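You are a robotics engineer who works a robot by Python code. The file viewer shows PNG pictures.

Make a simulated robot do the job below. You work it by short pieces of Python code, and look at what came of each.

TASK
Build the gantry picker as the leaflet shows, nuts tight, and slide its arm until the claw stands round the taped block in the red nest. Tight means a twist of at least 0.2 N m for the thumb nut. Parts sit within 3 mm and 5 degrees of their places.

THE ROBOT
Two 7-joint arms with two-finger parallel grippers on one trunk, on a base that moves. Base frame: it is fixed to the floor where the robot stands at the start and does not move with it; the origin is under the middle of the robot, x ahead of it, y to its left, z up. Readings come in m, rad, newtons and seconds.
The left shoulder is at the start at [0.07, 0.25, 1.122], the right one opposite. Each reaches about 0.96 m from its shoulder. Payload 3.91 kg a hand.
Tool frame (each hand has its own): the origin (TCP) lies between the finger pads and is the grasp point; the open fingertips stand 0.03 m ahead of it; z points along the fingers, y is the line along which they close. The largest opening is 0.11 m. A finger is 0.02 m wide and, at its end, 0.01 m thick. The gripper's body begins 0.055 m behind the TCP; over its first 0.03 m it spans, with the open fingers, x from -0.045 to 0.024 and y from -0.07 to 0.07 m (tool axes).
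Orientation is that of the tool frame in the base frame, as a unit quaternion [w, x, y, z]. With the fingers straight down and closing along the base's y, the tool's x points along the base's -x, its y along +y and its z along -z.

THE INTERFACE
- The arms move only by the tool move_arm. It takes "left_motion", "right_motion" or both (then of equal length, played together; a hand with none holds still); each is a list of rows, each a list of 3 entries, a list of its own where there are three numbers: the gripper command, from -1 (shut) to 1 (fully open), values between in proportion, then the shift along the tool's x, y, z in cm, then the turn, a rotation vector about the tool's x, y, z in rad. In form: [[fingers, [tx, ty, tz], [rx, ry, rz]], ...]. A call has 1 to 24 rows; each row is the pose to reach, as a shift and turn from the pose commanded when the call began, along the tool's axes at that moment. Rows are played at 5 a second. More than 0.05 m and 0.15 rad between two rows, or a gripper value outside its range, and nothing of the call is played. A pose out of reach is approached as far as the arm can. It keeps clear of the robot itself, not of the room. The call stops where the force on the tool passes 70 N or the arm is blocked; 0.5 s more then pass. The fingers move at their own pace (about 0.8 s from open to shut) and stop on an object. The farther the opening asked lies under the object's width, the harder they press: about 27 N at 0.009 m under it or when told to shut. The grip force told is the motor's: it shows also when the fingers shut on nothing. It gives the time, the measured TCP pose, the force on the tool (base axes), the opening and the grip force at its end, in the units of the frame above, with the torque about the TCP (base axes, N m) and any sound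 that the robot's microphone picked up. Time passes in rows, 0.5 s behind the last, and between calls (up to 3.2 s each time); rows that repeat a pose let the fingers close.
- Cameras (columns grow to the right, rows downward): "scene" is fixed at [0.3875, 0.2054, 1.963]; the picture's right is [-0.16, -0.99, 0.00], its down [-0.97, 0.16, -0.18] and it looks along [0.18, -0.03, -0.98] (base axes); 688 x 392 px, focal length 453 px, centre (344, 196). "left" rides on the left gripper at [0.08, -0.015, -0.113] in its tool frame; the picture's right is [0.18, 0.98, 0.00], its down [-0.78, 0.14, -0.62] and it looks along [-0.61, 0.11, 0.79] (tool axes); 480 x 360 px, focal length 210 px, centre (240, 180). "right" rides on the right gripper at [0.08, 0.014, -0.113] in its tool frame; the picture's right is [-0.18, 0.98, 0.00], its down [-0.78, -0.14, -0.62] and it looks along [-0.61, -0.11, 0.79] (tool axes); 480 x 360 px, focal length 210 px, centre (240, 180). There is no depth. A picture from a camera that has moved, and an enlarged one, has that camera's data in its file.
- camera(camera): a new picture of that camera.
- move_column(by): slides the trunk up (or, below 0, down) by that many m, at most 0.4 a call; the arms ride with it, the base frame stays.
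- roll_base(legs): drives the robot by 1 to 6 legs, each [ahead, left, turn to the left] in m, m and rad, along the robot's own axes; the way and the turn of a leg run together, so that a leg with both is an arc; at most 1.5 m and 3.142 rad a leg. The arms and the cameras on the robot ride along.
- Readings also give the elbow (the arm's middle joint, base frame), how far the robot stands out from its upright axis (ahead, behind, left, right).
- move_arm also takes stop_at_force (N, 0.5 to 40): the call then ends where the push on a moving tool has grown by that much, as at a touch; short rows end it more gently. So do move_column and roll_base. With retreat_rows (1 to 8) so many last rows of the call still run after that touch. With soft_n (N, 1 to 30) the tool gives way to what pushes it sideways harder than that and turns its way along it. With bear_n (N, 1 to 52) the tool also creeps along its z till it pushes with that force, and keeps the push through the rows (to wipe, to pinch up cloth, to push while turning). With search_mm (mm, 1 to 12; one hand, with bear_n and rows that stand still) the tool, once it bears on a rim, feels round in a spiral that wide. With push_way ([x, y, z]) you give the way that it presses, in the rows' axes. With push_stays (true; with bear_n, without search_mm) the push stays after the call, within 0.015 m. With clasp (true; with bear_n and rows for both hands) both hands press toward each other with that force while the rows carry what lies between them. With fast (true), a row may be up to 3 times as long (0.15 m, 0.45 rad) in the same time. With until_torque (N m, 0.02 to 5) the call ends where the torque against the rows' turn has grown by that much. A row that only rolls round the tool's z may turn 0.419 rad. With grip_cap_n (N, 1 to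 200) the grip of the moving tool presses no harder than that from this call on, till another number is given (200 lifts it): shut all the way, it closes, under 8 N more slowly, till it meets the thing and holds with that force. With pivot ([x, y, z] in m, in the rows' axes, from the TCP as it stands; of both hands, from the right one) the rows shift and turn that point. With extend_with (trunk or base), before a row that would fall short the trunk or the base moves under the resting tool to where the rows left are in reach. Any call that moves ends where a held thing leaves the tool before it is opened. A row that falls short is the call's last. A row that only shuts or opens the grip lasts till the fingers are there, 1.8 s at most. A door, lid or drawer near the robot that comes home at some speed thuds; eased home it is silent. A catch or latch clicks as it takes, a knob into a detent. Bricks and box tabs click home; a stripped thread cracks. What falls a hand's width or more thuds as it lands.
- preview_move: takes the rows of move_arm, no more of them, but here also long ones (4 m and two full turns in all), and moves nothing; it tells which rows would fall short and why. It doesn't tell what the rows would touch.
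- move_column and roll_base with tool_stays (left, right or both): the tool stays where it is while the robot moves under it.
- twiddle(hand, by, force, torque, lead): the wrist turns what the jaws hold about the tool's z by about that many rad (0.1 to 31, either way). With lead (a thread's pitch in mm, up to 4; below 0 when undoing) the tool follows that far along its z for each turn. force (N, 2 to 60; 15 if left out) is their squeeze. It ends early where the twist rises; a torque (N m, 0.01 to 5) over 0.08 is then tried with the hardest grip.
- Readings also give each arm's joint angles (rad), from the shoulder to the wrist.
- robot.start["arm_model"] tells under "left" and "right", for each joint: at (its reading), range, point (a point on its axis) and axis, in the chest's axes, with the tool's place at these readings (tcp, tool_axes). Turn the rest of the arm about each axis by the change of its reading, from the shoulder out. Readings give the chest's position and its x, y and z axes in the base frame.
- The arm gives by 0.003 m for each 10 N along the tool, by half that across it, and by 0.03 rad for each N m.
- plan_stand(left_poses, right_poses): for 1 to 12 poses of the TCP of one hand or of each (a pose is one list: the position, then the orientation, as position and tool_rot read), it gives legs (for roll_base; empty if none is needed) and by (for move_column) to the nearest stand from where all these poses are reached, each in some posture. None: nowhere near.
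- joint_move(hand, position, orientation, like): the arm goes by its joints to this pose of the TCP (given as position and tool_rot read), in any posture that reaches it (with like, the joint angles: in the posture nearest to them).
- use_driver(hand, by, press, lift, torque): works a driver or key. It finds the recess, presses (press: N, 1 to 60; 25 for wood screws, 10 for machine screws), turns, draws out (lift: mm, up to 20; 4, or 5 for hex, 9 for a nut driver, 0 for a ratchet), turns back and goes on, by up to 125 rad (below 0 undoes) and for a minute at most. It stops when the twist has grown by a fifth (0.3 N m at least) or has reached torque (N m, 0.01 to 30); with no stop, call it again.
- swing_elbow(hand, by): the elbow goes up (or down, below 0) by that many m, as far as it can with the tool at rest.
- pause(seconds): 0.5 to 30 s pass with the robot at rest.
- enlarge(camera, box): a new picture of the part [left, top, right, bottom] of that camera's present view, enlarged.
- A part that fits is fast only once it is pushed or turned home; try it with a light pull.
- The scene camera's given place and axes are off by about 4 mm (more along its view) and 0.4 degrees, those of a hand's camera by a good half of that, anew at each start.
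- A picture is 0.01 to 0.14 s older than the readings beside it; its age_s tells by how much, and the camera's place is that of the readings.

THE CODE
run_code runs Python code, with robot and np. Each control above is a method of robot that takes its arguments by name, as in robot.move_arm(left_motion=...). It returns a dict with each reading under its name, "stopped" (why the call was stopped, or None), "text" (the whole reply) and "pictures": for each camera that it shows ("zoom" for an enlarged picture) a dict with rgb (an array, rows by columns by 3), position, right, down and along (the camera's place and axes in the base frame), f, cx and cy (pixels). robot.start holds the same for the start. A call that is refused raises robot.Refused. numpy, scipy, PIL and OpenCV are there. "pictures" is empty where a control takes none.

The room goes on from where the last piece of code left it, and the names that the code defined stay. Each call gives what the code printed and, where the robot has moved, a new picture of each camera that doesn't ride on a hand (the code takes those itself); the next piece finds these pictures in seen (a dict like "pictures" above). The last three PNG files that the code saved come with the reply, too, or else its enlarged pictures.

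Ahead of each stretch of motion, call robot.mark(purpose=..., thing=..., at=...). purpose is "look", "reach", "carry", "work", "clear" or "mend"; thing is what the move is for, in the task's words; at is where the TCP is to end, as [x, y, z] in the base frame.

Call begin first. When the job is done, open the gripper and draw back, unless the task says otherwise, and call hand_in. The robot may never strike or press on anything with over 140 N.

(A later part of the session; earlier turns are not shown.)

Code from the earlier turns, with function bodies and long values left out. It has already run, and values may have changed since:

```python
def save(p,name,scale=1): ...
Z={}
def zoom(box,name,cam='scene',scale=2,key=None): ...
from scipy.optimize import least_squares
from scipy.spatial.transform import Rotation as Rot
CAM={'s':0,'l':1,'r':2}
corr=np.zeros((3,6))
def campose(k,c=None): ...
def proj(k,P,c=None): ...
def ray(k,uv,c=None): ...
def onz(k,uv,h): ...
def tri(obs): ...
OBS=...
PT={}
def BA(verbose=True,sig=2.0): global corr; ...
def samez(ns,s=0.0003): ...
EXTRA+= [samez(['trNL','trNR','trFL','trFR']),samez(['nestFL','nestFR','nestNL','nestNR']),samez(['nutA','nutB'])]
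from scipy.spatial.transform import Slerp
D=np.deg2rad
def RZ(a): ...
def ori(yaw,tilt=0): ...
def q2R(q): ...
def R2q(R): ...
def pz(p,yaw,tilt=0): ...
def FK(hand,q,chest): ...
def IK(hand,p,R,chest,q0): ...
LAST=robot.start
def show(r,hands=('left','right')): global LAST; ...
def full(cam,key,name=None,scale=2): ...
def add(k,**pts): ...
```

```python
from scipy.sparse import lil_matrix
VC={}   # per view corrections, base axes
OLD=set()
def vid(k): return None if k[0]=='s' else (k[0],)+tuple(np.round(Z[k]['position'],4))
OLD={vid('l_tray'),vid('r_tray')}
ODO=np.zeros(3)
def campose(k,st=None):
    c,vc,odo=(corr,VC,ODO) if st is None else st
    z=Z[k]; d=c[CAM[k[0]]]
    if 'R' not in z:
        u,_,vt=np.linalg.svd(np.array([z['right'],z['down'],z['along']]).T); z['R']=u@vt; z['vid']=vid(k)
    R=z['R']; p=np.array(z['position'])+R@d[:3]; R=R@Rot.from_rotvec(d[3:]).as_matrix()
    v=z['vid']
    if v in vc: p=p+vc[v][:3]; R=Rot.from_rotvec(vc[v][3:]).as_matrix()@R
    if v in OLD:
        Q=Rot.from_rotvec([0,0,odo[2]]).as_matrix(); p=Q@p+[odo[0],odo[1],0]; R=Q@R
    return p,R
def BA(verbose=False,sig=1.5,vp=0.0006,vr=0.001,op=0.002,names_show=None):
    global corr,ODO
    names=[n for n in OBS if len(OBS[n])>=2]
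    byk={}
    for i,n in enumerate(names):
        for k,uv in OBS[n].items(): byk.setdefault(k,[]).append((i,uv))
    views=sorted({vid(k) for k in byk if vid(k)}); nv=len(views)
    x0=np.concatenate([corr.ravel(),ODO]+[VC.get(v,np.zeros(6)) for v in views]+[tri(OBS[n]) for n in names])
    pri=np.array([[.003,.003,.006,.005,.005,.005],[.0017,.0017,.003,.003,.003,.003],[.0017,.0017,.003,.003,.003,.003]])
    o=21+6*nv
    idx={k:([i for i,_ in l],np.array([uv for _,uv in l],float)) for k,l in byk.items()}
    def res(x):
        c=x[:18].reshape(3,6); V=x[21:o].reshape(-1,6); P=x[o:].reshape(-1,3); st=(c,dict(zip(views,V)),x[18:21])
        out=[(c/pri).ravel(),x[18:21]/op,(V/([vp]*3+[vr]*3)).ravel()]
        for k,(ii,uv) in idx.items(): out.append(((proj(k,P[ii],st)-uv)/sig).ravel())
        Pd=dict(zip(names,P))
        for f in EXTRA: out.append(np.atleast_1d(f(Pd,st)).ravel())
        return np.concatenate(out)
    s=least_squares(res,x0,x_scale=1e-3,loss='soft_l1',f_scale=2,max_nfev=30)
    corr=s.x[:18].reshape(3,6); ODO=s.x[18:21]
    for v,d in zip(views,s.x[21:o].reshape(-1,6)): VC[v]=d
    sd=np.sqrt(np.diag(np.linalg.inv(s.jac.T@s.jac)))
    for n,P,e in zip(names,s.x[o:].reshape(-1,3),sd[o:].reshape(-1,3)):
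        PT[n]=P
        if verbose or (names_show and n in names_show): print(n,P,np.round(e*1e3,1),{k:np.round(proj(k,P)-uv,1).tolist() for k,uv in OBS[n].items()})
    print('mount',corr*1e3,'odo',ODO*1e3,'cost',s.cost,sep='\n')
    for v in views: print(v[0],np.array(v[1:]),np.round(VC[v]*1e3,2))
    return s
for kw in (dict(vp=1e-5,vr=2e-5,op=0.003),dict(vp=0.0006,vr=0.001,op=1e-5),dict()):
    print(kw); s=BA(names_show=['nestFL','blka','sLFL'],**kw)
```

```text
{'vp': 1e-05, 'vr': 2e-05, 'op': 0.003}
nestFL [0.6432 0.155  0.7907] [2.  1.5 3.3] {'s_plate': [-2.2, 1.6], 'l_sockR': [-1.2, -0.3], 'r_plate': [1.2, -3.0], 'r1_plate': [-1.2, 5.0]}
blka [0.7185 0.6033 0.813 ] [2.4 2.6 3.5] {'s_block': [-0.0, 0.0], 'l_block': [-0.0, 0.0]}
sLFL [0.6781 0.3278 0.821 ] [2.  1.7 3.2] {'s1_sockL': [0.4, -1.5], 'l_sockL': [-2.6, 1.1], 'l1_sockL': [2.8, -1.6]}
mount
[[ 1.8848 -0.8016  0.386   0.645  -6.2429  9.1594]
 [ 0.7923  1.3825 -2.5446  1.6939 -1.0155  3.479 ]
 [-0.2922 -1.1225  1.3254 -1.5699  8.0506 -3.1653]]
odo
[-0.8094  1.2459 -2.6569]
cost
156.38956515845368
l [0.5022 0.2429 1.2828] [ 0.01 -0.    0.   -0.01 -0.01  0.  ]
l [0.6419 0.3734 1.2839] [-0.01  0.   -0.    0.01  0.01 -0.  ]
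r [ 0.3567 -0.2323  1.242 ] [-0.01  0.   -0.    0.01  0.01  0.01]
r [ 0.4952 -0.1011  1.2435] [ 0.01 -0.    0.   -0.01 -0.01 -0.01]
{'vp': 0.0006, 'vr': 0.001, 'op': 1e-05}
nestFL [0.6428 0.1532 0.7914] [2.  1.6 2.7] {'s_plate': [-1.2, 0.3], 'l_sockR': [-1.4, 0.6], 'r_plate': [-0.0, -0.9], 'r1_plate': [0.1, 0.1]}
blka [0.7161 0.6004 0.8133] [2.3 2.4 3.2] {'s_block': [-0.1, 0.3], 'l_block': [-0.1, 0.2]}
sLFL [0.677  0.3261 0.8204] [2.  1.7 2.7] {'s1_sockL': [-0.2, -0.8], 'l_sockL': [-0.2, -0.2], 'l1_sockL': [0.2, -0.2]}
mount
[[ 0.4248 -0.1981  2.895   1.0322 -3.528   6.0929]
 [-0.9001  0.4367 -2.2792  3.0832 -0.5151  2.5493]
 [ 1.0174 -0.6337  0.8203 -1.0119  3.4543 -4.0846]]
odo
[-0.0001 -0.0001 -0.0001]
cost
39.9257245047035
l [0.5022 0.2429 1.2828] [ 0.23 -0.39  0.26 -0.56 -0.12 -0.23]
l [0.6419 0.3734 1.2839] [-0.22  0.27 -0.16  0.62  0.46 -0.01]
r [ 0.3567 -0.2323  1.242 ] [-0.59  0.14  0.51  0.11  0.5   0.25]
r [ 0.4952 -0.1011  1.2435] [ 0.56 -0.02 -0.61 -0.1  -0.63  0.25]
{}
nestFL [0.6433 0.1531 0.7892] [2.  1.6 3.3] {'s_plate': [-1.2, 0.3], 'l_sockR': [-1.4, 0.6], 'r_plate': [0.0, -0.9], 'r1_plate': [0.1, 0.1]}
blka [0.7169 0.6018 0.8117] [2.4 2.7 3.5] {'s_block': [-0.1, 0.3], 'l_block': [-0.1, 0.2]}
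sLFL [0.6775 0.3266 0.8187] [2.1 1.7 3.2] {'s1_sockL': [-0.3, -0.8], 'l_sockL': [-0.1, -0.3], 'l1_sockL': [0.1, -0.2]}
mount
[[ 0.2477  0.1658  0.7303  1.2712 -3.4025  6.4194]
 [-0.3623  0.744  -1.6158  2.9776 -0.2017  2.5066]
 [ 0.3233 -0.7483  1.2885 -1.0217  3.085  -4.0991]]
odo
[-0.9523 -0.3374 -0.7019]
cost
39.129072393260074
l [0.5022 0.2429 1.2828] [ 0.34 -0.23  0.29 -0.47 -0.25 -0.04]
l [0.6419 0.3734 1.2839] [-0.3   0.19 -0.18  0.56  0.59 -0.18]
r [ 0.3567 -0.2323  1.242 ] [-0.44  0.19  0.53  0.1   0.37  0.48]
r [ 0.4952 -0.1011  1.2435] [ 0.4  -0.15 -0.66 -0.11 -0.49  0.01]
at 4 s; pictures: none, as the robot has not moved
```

```python
def mountR(sg):
    a=D(10.27)*sg; b=D(37.95)
    rad=np.array([np.cos(a),np.sin(a),0]); right=np.array([-np.sin(a),np.cos(a),0])
    along=-rad*np.sin(b)+np.array([0,0,np.cos(b)]); return np.array([right,np.cross(along,right),along]).T
MNT={'l':(np.array([0.08,-0.0145,-0.1133]),mountR(-1)),'r':(np.array([0.08,0.0145,-0.1133]),mountR(1))}
def viewtool(k):
    "tool pose that goes with a hand picture (with its fitted view error)"
    campose(k); z=Z[k]; mp,mR=MNT[k[0]]; R=z['R']; p=np.array(z['position']); v=VC.get(z['vid'])
    if v is not None: p=p+v[:3]; R=Rot.from_rotvec(v[3:]).as_matrix()@R
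    Rt=R@mR.T; return p-Rt@mp,Rt
def pose(h): return np.array(LAST[h+'_position']),q2R(LAST[h+'_tool_rot'])
def G(w): return float(np.clip(2*w/0.11-1,-1,1))
GR={'left':1.0,'right':1.0}
def plan(h,wps,start=None,v=0.042,w=0.135,blend=0.04,n=None,ramp=2.5):
    p0,Ra=start if start is not None else pose(h)
    P=[p0];RR=[Ra];g=[GR[h]]
    for p,R,gg in wps:
        P.append(P[-1] if p is None else np.array(p,float)); RR.append(RR[-1] if R is None else R); g.append(g[-1] if gg is None else gg)
    P=np.array(P); m=len(P)-1
    sl=Slerp(np.arange(m+1),Rot.from_matrix(RR))
    S=np.linspace(0,m,200*m+1); lin=lambda s:np.array([np.interp(s,np.arange(m+1),P[:,j]) for j in range(3)]).T
    X=lin(S); L=np.linalg.norm(np.diff(P,axis=0),axis=1)+1e-9
    for i in range(1,m):
        b=min(blend,0.5*L[i-1],0.5*L[i]); a0=i-b/L[i-1]; a1=i+b/L[i]
        k=(S>a0)&(S<a1); t=np.interp(S[k],[a0,i,a1],[0,.5,1])[:,None]
        X[k]=(1-t)**2*lin(a0)+2*t*(1-t)*P[i]+t**2*lin(a1)
    Q=sl(S); dth=(Q[1:]*Q[:-1].inv()).magnitude()
    c=np.r_[0,np.cumsum(np.maximum(np.linalg.norm(np.diff(X,axis=0),axis=1)/v,dth/w)+1e-9)]
    N=n or int(min(24,max(2,np.ceil(c[-1]+ramp))))
    assert c[-1]<N*1.1,('too long',c[-1])
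    ta=np.clip(N-c[-1],0.01,N/2); tt=np.linspace(0,N,N*50+1); vel=np.minimum(1,np.minimum(tt,N-tt)/ta)
    u=np.r_[0,np.cumsum((vel[1:]+vel[:-1])/2)]; u=u[50::50]/u[-1]*c[-1]
    ss=np.clip(np.interp(u,c,S),0,m); rows=[];path=[]
    for s_ in ss:
        p=np.array([np.interp(s_,S,X[:,j]) for j in range(3)]); R=sl(s_).as_matrix(); path.append((p,R))
        rows.append([float(np.interp(s_,np.arange(m+1),g)),(Ra.T@(p-p0)*100).tolist(),Rot.from_matrix(Ra.T@R).as_rotvec().tolist()])
    plan.path=path
    return rows
def run(h=None,rows=None,both=None,quiet=False,**kw):
    d=both or {h:rows}
    r=robot.move_arm(**{k+'_motion':v for k,v in d.items()},**kw)
    for k,v in d.items(): GR[k]=v[-1][0]
    show(r,tuple(d)); return r
def go(h,wps,start=None,opts={},tail=(),**kw):
    rows=plan(h,wps,start,**kw)
    for g in tail: rows.append([g,rows[-1][1],rows[-1][2]])
    return run(h,rows,**opts)
def zat(cam,P,key,name,wid=80):
    "enlarge round a 3D point"
    full(cam,cam[0]+'_tmp',scale=1); u,v=proj(cam[0]+'_tmp',P)
    W,H=(688,392) if cam=='scene' else (480,360); hh=wid*H/W
    l=int(np.clip(u-wid/2,0,W-wid)); t=int(np.clip(v-hh/2,0,H-hh))
    return zoom([l,t,l+wid,int(t+hh)],name,cam=cam,key=key,scale=2 if cam=='scene' else 2.5)
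print(viewtool('l1'),pose('left'))
blk=np.mean([PT['blk'+c] for c in 'abcd'],0); print(blk)
tgt=[blk[0],blk[1],0.875]
rows=plan('left',[([blk[0],blk[1]-0.02,0.96],ori(52),G(0.065)),(tgt,ori(58.5),G(0.06))],blend=0.08)
print(len(rows),robot.preview_move(left_motion=rows)['text'])
robot.mark(purpose='reach',thing='taped block',at=[float(blk[0]),float(blk[1]),0.815])
r=run('left',rows)
full('left','l2','a.png'); zat('left',blk-[0,0,0.015],'l2_blk','b.png')
```

```text
(array([0.7216, 0.3882, 1.1704]), array([[-1.    , -0.0007,  0.0001],
       [-0.0007,  1.    ,  0.0009],
       [-0.0001,  0.0009, -1.    ]])) (array([0.7223, 0.3868, 1.1699]), array([[-1.   , -0.004,  0.   ],
       [-0.004,  1.   ,  0.   ],
       [-0.   ,  0.   , -1.   ]]))
[0.6928 0.5965 0.8106]
12 every row is in reach
time_s: 7.6
left_position: [0.6934, 0.5982, 0.8766]
left_tool_rot: [0.0, -0.486, 0.874, 0.002]
left_force: [0.7, -0.3, 0.1]
left_ft_torque: [0.0, 0.0, 0.04]
left_gripper_width: 0.0608
left_grip_force: 0.1
left_joint angles: [1.251, 1.196, -1.553, 1.662, -1.721, 1.3, -1.641]
left_elbow: [0.3636, 0.7437, 1.1685]
left joints allow a turn about the tool's z of: [1.222, -4.538]
robot x, y, heading: [0.1389, 0.1269, 0.0]
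chest position: [0.1432, 0.1306, 1.2196]
at 8 s; pictures: scene, a.png, b.png
```

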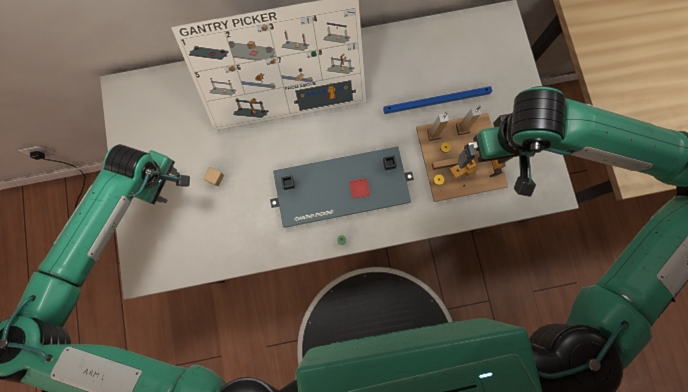

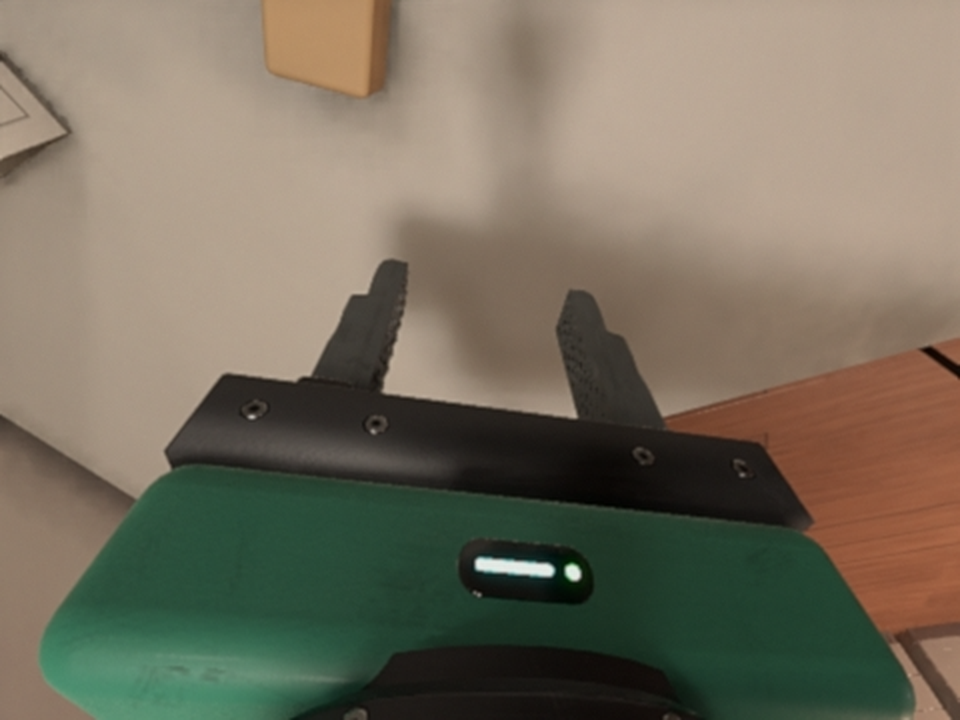

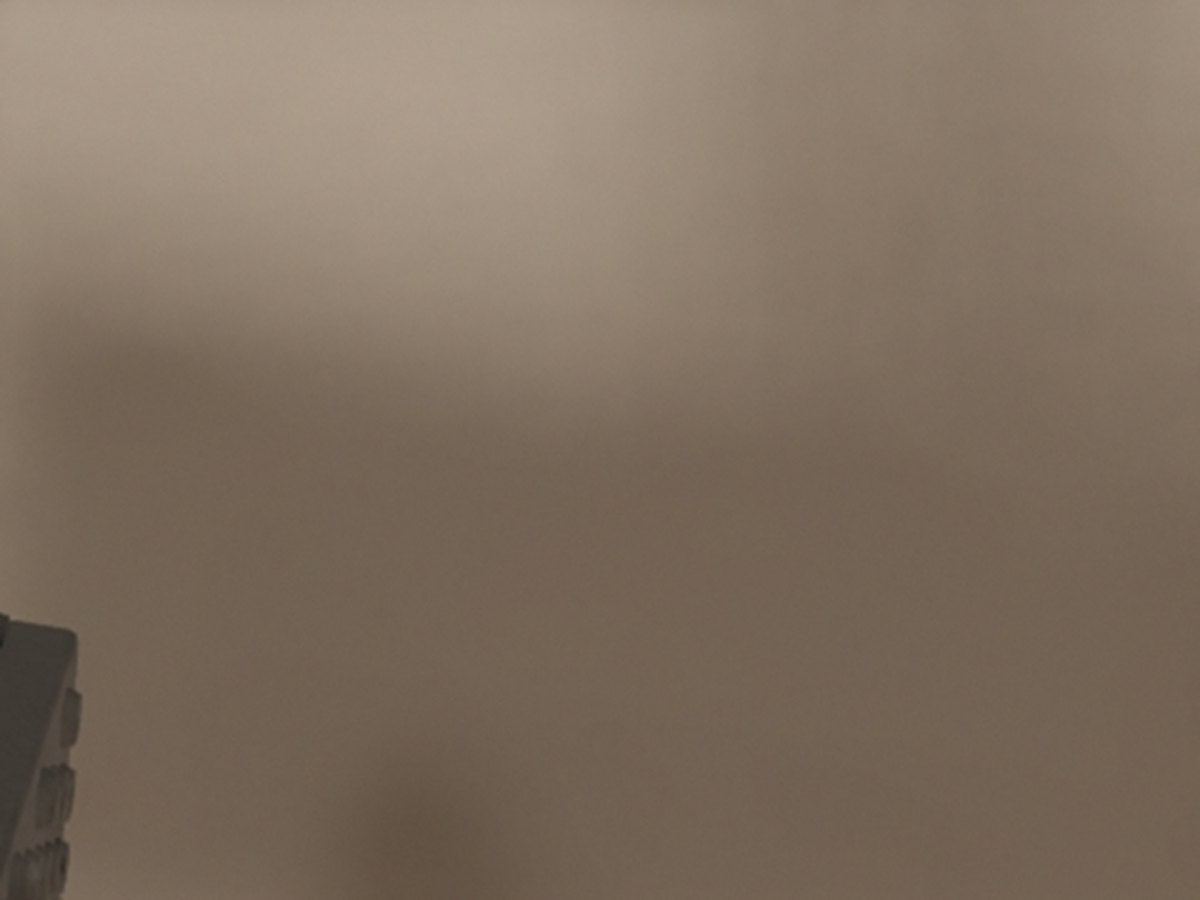

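```python
zoom([157,144,272,209],'a.png',key='s2_block')
zoom([115,0,215,75],'b.png',cam='left',key='l2_block',scale=2.5)
zoom([255,70,540,255],'c.png')
print(r['text'])
```

```text
time_s: 7.6
left_position: [0.6934, 0.5982, 0.8766]
left_tool_rot: [0.0, -0.486, 0.874, 0.002]
left_force: [0.7, -0.3, 0.1]
left_ft_torque: [0.0, 0.0, 0.04]
left_gripper_width: 0.0608
left_grip_force: 0.1
left_joint angles: [1.251, 1.196, -1.553, 1.662, -1.721, 1.3, -1.641]
left_elbow: [0.3636, 0.7437, 1.1685]
right_position: [0.5748, -0.115, 1.1301]
right_tool_rot: [-0.002, -0.001, 1.0, 0.0]
right_force: [0.3, 0.2, 0.1]
right_ft_torque: [0.01, 0.0, -0.01]
right_gripper_width: 0.1098
right_grip_force: 0.1
right_joint angles: [1.499, 0.997, -1.169, 2.231, -1.389, 1.862, -1.89]
right_elbow: [0.4373, -0.4467, 1.2107]
left joints allow a turn about the tool's z of: [1.222, -4.538]
trunk travel left (down, up): [-0.656, 0.284]
robot x, y, heading: [0.1389, 0.1269, 0.0]
stands out: [0.615, 0.29, 0.685, 0.652]
chest position: [0.1432, 0.1306, 1.2196]
chest axes: [[1.0, 0.001, -0.0033], [-0.001, 1.0, -0.0005], [0.0033, 0.0005, 1.0]]
at 8 s; pictures: a.png, b.png, c.png
```

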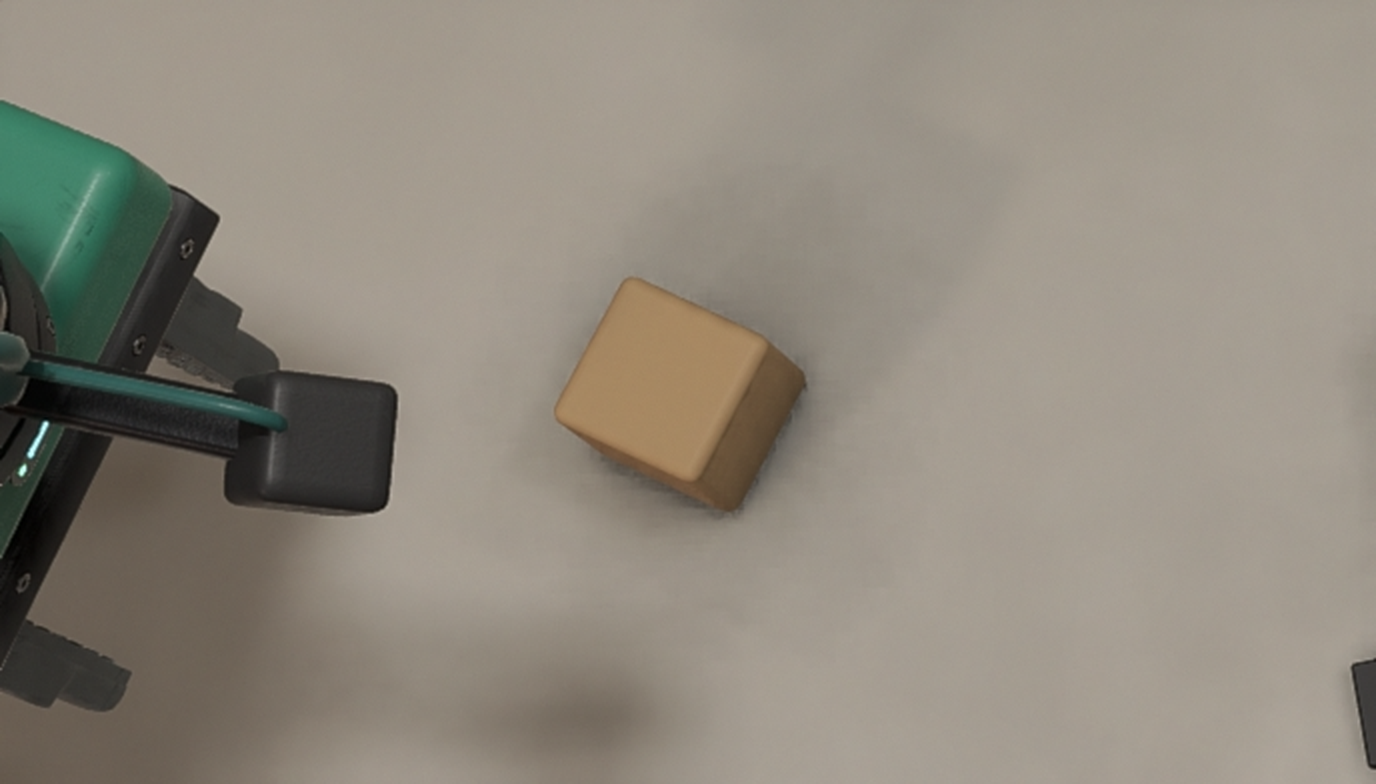

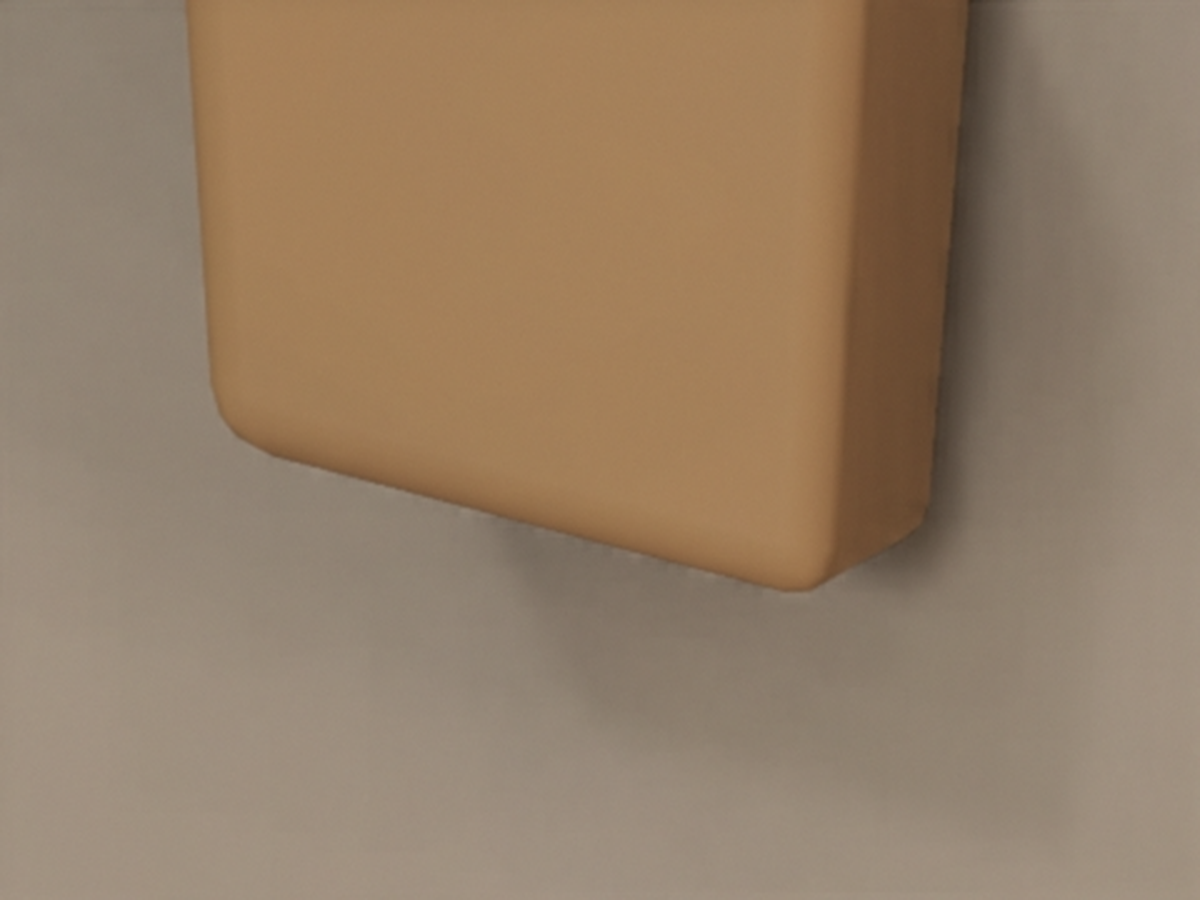

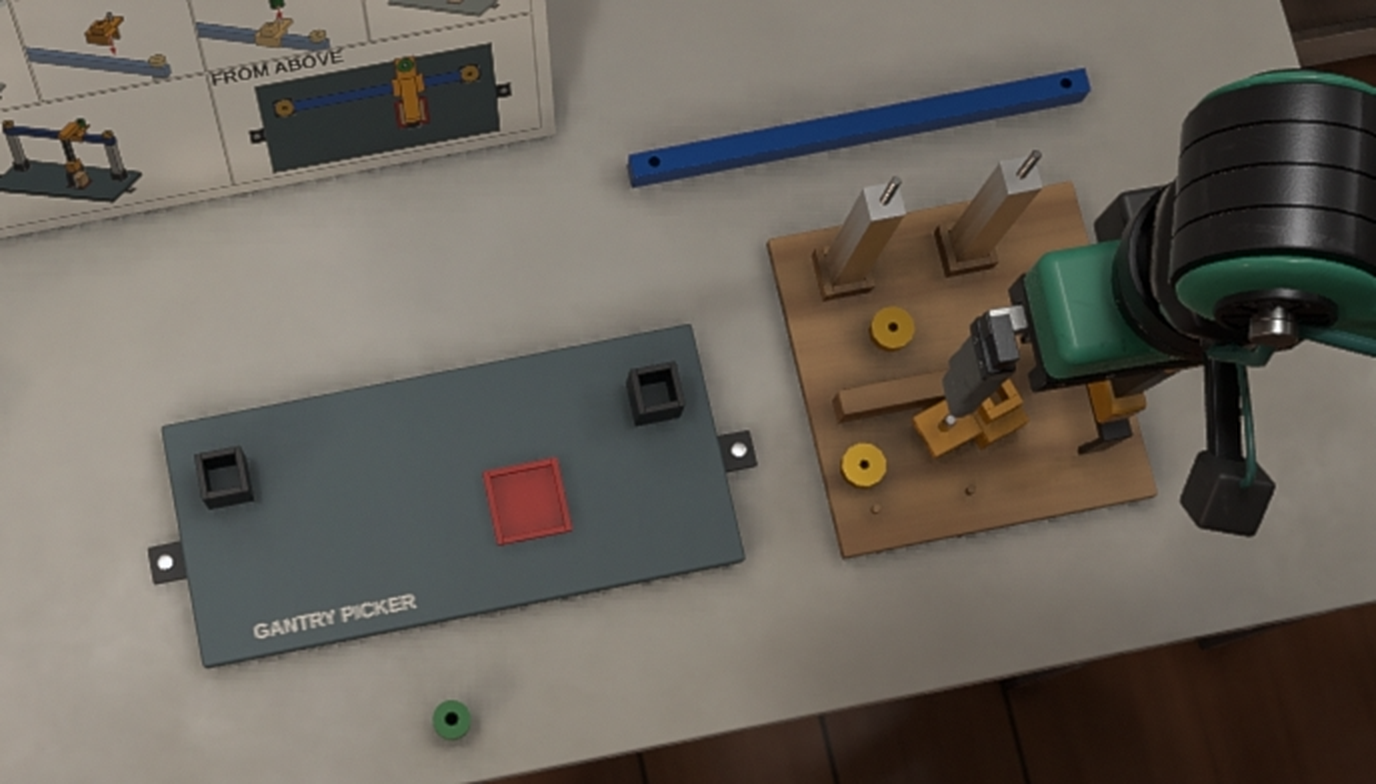

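```python
add('s2_block',b2a=(628,273),b2d=(552,416)); add('l2_block',b2a=(218,441),b2d=(838,604))
for n in ('b2a','b2d'): P=tri(OBS[n]); print(n,P,[proj(k,P)-uv for k,uv in OBS[n].items()])
h=np.mean([tri(OBS[n])[2] for n in ('b2a','b2d')])
C=np.array([onz('s2_block',uv,h) for uv in [(628,273),(770,339),(695,486),(552,416)]]); print(C,C.mean(0))
for i in range(4):
    d=C[(i+1)%4]-C[i]; print(np.linalg.norm(d),np.degrees(np.arctan2(d[1],d[0]))%90)
for a,b in [((187,0),(212,380)),((290,461),(770,588)),((864,0),(840,520))]:
    d=onz('l2_block',a,h)-onz('l2_block',b,h); print(np.degrees(np.arctan2(d[1],d[0]))%90)
zoom([170,110,250,170],'a.png',cam='left',key='l2_f1',scale=2.5)
zoom([250,120,330,180],'b.png',cam='left',key='l2_f2',scale=2.5)
```

```text
b2a [0.7374 0.5063 0.8162] [array([1.7688, 3.3278]), array([-9.6253, 10.2293])]
b2d [0.7078 0.5261 0.8179] [array([0.2595, 3.8513]), array([-13.386 ,   4.4985])]
[[0.7379 0.5064 0.817 ]
 [0.718  0.4776 0.817 ]
 [0.6882 0.4975 0.817 ]
 [0.7089 0.5263 0.817 ]] [0.7133 0.5019 0.817 ]
0.03503384073421 55.24013926640514
0.035795082544238625 56.19462695775974
0.03547880346969892 54.26281528802761
0.035185312579647916 55.494951546035686
55.26276094801371
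55.253229565202716
56.264935755378545
at 8 s; pictures: a.png, b.png
```

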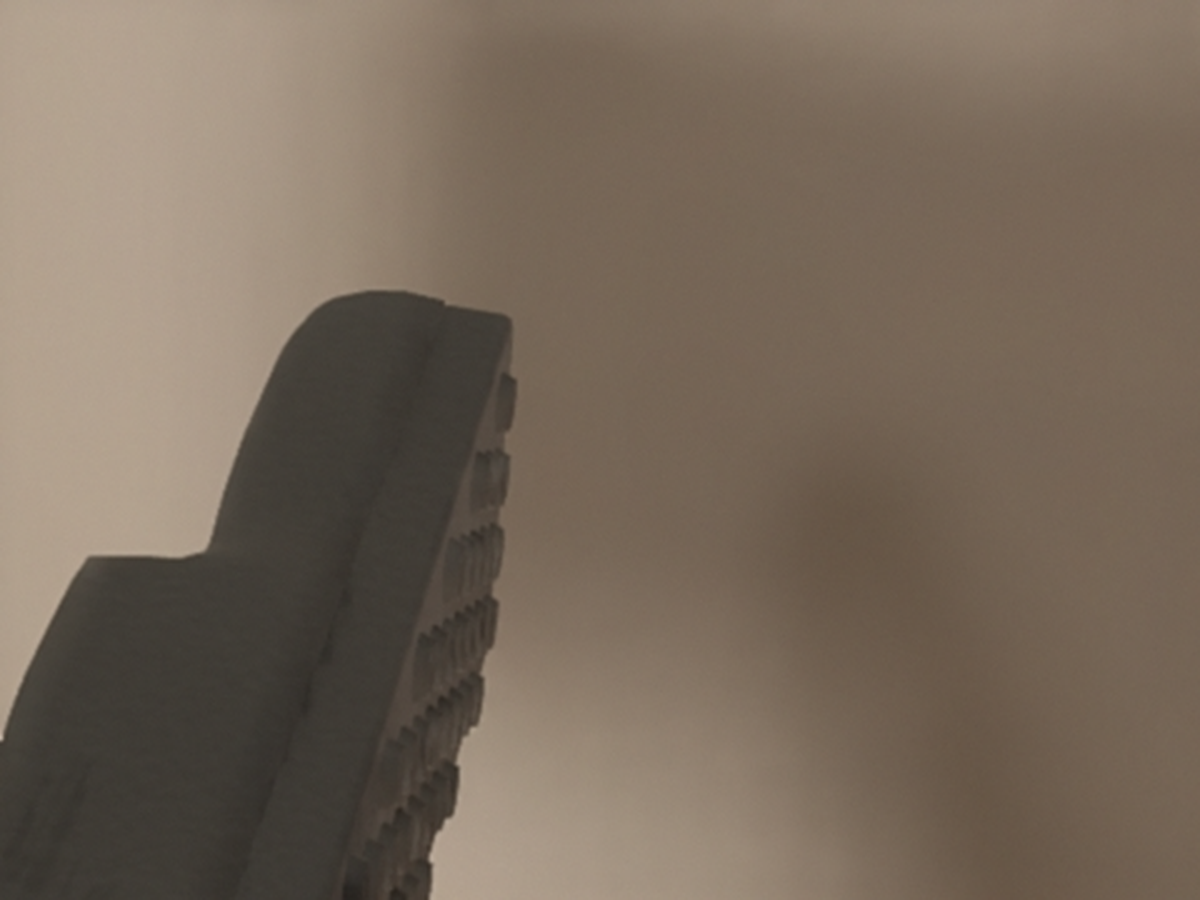

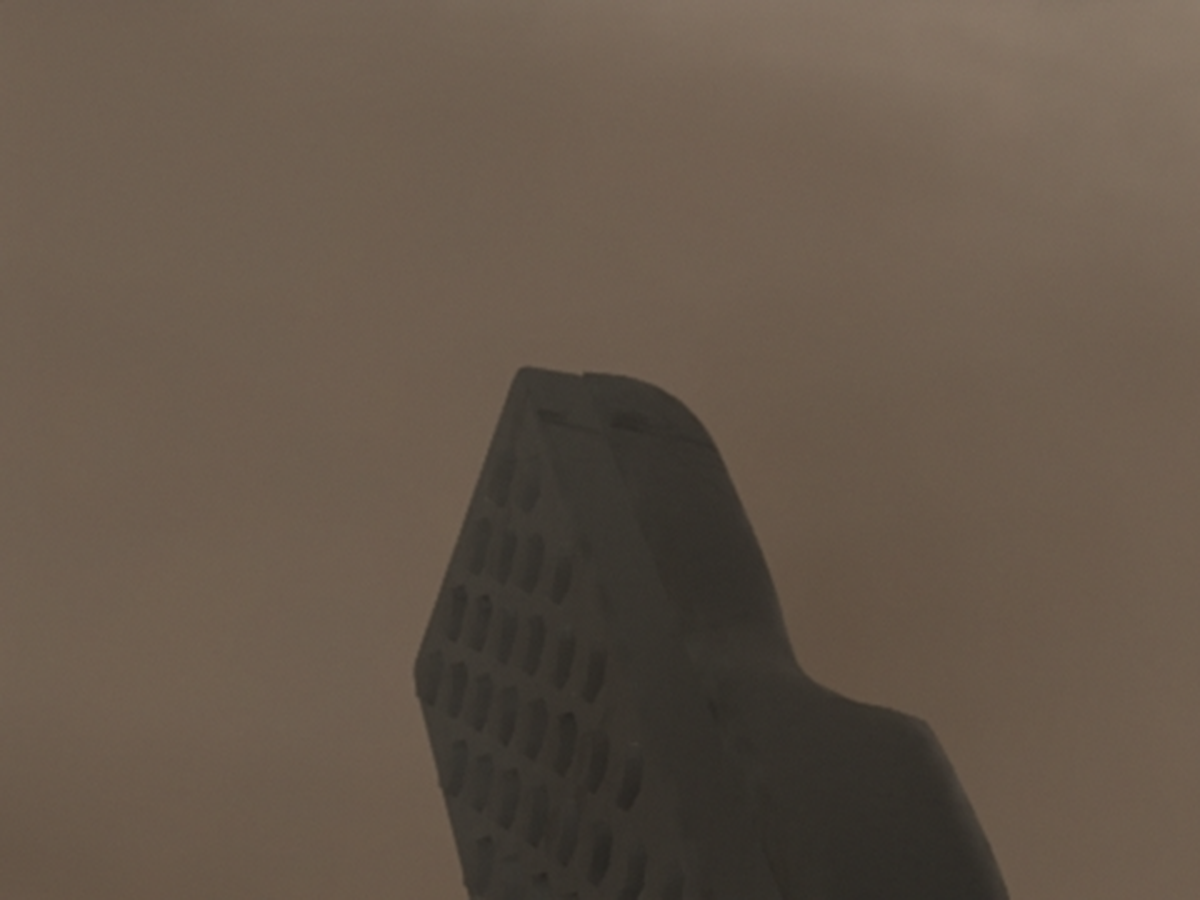

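```python
def toolray(k,uv,st=None):
    c=(corr if st is None else st[0])[CAM[k[0]]]; mp,mR=MNT[k[0]]; z=Z[k]; u,v=np.array(uv)/z['scale']
    return mp+mR@c[:3], mR@Rot.from_rotvec(c[3:]).as_matrix()@np.array([(u-z['cx'])/z['f'],(v-z['cy'])/z['f'],1])
def tpl(k,uv,ax,val,st=None):
    p,d=toolray(k,uv,st); return p+d*(val-p[ax])/d[ax]
print(tpl('l2_f1',(514,316),2,0.03),tpl('l2_f2',(520,364),2,0.03),tpl('l2_f2',(412,668),2,0.03))
B=np.array([0.7135,0.5022,0.824])
robot.mark(purpose='reach',thing='taped block',at=B.tolist())
r=go('left',[([B[0],B[1],0.876],ori(55.4),None),(B,None,None)],blend=0.02,v=0.03)
full('left','l3','a.png'); zat('left',B-[0,0,0.02],'l3_blk','b.png',wid=130)
```

```text
[ 0.0103 -0.0291  0.03  ] [0.0102 0.0329 0.03  ] [-0.0089  0.0328  0.03  ]
time_s: 9.7
left_position: [0.7132, 0.5025, 0.8246]
left_tool_rot: [-0.003, -0.466, 0.885, -0.003]
left_force: [-0.5, -0.9, -0.4]
left_ft_torque: [0.04, 0.0, -0.03]
left_gripper_width: 0.0608
left_grip_force: 0.1
left_joint angles: [1.197, 1.002, -1.592, 1.639, -1.798, 1.248, -1.496]
left_elbow: [0.4228, 0.708, 1.137]
left joints allow a turn about the tool's z of: [1.396, -4.538]
robot x, y, heading: [0.1389, 0.1268, 0.0]
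chest position: [0.1432, 0.1312, 1.2219]
at 10 s; pictures: scene, a.png, b.png
```

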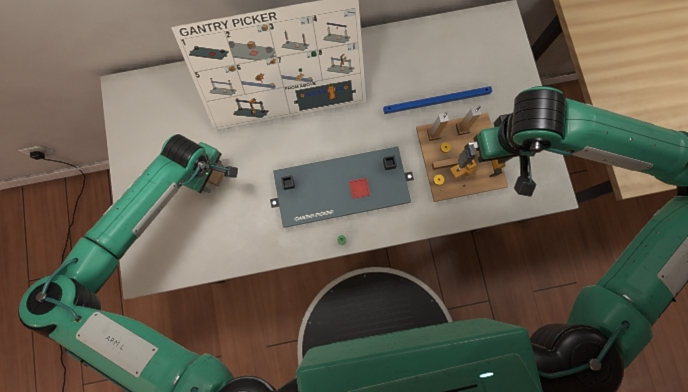

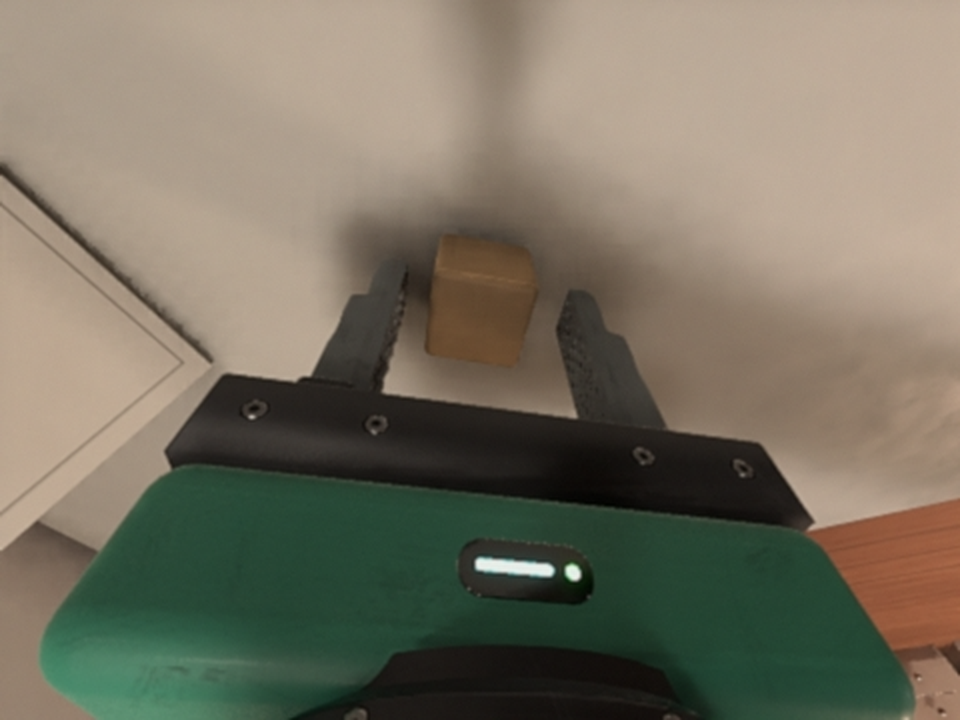

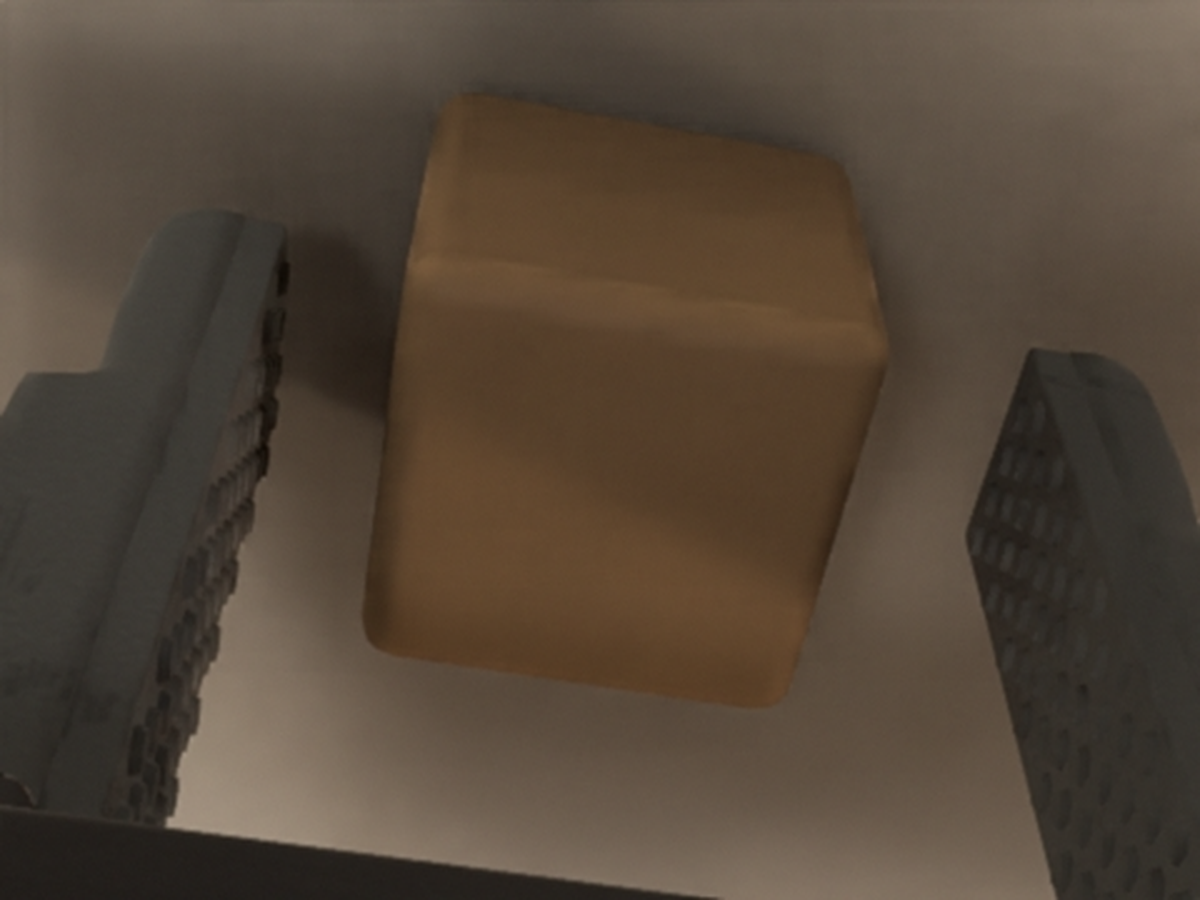

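```python
SIGMM={n:0.7 for n in ['blka','blkb','blkc','blkd','b2a','b2b','b2c','b2d']}
SIGMM.update({n:0.3 for n in ['trNL','trNR','trFL','trFR','screwR','screwL']})
add('l3_blk',b2a=(361,650),b2d=(783,712),b2b=(405,275),b2c=(892,345)); add('s2_block',b2b=(770,339),b2c=(695,486))
READ={}
def note_read(k): 
    campose(k); READ[Z[k]['vid']]=(k,)+pose({'l':'left','r':'right'}[k[0]])
note_read('l3')
def BA(names_show=(),vp=0.0006,vr=0.001,op=0.001,pv=False):
    global corr,ODO
    names=[n for n in OBS if len(OBS[n])>=2]
    P0={n:PT.get(n,None) if n in PT else tri(OBS[n]) for n in names}
    byk={}
    for i,n in enumerate(names):
        for k,uv in OBS[n].items():
            dist=np.linalg.norm(P0[n]-Z[k]['position'])
            byk.setdefault(k,[]).append((i,uv,np.hypot(1.2,Z[k]['f']*Z[k]['scale']*SIGMM.get(n,0.1)*1e-3/dist)))
    views=sorted({vid(k) for k in byk if vid(k)}); nv=len(views)
    x0=np.concatenate([corr.ravel(),ODO]+[VC.get(v,np.zeros(6)) for v in views]+[P0[n] for n in names])
    pri=np.array([[.003,.003,.006,.005,.005,.005],[.0017,.0017,.003,.003,.003,.003],[.0017,.0017,.003,.003,.003,.003]])
    o=21+6*nv
    idx={k:([a[0] for a in l],np.array([a[1] for a in l],float),np.array([[a[2]] for a in l])) for k,l in byk.items()}
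    rd=[]
    for j,v in enumerate(views):
        if v in READ:
            k,p,R=READ[v]; z=Z[k]; mp,mR=MNT[k[0]]; Rt=z['R']@mR.T
            rd.append((j,np.r_[p-(z['position']-Rt@mp),Rot.from_matrix(R@Rt.T).as_rotvec()]))
    def res(x):
        c=x[:18].reshape(3,6); V=x[21:o].reshape(-1,6); P=x[o:].reshape(-1,3); st=(c,dict(zip(views,V)),x[18:21])
        out=[(c/pri).ravel(),x[18:21]/op,(V/([vp]*3+[vr]*3)).ravel()]
        for j,d in rd: out.append((V[j]-d)/([vp]*3+[vr*1.3]*3))
        for k,(ii,uv,sg) in idx.items(): out.append(((proj(k,P[ii],st)-uv)/sg).ravel())
        Pd=dict(zip(names,P))
        for f in EXTRA: out.append(np.atleast_1d(f(Pd,st)).ravel())
        return np.concatenate(out)
    s=least_squares(res,x0,x_scale=1e-3,loss='soft_l1',f_scale=2,max_nfev=12)
    corr=s.x[:18].reshape(3,6); ODO=s.x[18:21]
    for v,d in zip(views,s.x[21:o].reshape(-1,6)): VC[v]=d
    sd=np.sqrt(np.diag(np.linalg.inv(s.jac.T@s.jac)))
    for n,P,e in zip(names,s.x[o:].reshape(-1,3),sd[o:].reshape(-1,3)):
        PT[n]=P
        if n in names_show: print(n,P,np.round(e*1e3,1),{k:np.round(proj(k,P)-uv,1).tolist() for k,uv in OBS[n].items()})
    print('mount',np.round(corr*1e3,2),'odo',ODO*1e3,'cost',s.cost)
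    if pv:
        for v in views: print(v[0],np.array(v[1:]),np.round(VC[v]*1e3,2))
def fingL(P,st):
    a=tpl('l2_f1',(514,316),2,0.03,st);b=tpl('l2_f2',(520,364),2,0.03,st);c=tpl('l2_f2',(412,668),2,0.03,st)
    return [(a[1]+b[1])/2/0.0002,(b[0]+c[0])/2/0.0005]
EXTRA.append(fingL)
BA(['nestFL','b2a','b2d','sLFL'],pv=True)
def ctr(pre,suf=('FL','FR','NL','NR')): return np.mean([PT[pre+s] for s in suf],0)
N=ctr('nest'); print(N, ctr('b2','abcd'))
```

```text
nestFL [0.6437 0.1518 0.7911] [1.1 0.9 2.7] {'s_plate': [-1.1, 0.3], 'l_sockR': [-1.4, 0.6], 'r_plate': [-0.0, -0.9], 'r1_plate': [0.1, 0.1]}
sLFL [0.6779 0.3248 0.8203] [0.9 0.7 2.6] {'s1_sockL': [-0.2, -0.8], 'l_sockL': [-0.2, -0.2], 'l1_sockL': [0.2, -0.3]}
b2a [0.7398 0.5052 0.8133] [1.  0.9 2.3] {'s2_block': [1.1, 0.3], 'l2_block': [1.7, 0.2], 'l3_blk': [-1.9, 2.7]}
b2d [0.7105 0.5256 0.8128] [0.8 1.  2.3] {'s2_block': [-0.3, 1.9], 'l2_block': [-3.9, 0.7], 'l3_blk': [-0.7, -0.1]}
mount [[ 1.05 -0.3   2.93  1.77 -3.11  6.84]
 [-2.23  0.91 -1.79  2.73 -0.89  2.71]
 [ 0.18 -0.18  1.29 -1.6   2.77 -3.81]] odo [-0.4199 -0.0172 -0.3664] cost 49.59864121709887
l [0.5022 0.2429 1.2828] [ 0.28 -0.21  0.31 -0.4  -0.18 -0.2 ]
l [0.6419 0.3734 1.2839] [-0.31  0.24 -0.22  0.57  0.57 -0.03]
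l [0.6634 0.5233 0.99  ] [ 0.13  0.02  0.01  0.01 -0.06  0.  ]
l [0.679  0.4287 0.9384] [ 0.45  0.1  -0.04 -1.05  0.28  0.16]
r [ 0.3567 -0.2323  1.242 ] [-0.44  0.2   0.55  0.07  0.41  0.38]
r [ 0.4952 -0.1011  1.2435] [ 0.46 -0.18 -0.62 -0.1  -0.6   0.08]
[0.6208 0.1277 0.7912] [0.715  0.5009 0.8137]
at 10 s; pictures: none, as the robot has not moved
```

```python
r=run('left',[[-1,[0,-0.2,0],[0,0,0]]])
assert 0.03<r['left_gripper_width']<0.04
p,R=pose('left')
robot.mark(purpose='carry',thing='taped block',at=[float(N[0]),float(N[1]),0.836])
r=go('left',[(p+[0,0,0.075],None,None),([N[0],N[1],0.905],ori(1.6),None),([N[0],N[1],0.856],None,None)],blend=0.05)
full('left','l4','a.png'); note_read('l4'); zat('left',N+[0,0,0.02],'l4_n','b.png',wid=120); zat('right',N+[0,0,0.02],'r4_n','c.png')
```

```text
time_s: 10.4
left_position: [0.715, 0.5017, 0.8236]
left_tool_rot: [0.0, -0.466, 0.885, -0.003]
left_force: [-0.5, 0.5, 0.5]
left_ft_torque: [0.03, -0.03, -0.04]
left_gripper_width: 0.0351
left_grip_force: 26.4
left_joint angles: [1.197, 1.0, -1.59, 1.637, -1.801, 1.243, -1.496]
left_elbow: [0.4251, 0.708, 1.1339]
left joints allow a turn about the tool's z of: [1.396, -4.538]
robot x, y, heading: [0.1389, 0.1268, 0.0]
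chest position: [0.1431, 0.1313, 1.2219]
time_s: 14.3
left_position: [0.6206, 0.1254, 0.8551]
left_tool_rot: [-0.002, -0.014, 1.0, 0.001]
left_force: [0.6, 0.6, 0.4]
left_ft_torque: [-0.02, -0.02, 0.01]
left_gripper_width: 0.0351
left_grip_force: 27.0
left_joint angles: [1.269, 0.326, -1.686, 1.796, -1.901, 1.435, -1.606]
left_elbow: [0.5775, 0.4901, 1.1032]
left joints allow a turn about the tool's z of: [1.396, -4.887]
robot x, y, heading: [0.1389, 0.1268, 0.0]
chest position: [0.1437, 0.1293, 1.22]
at 14 s; pictures: scene, a.png, b.png, c.png
```

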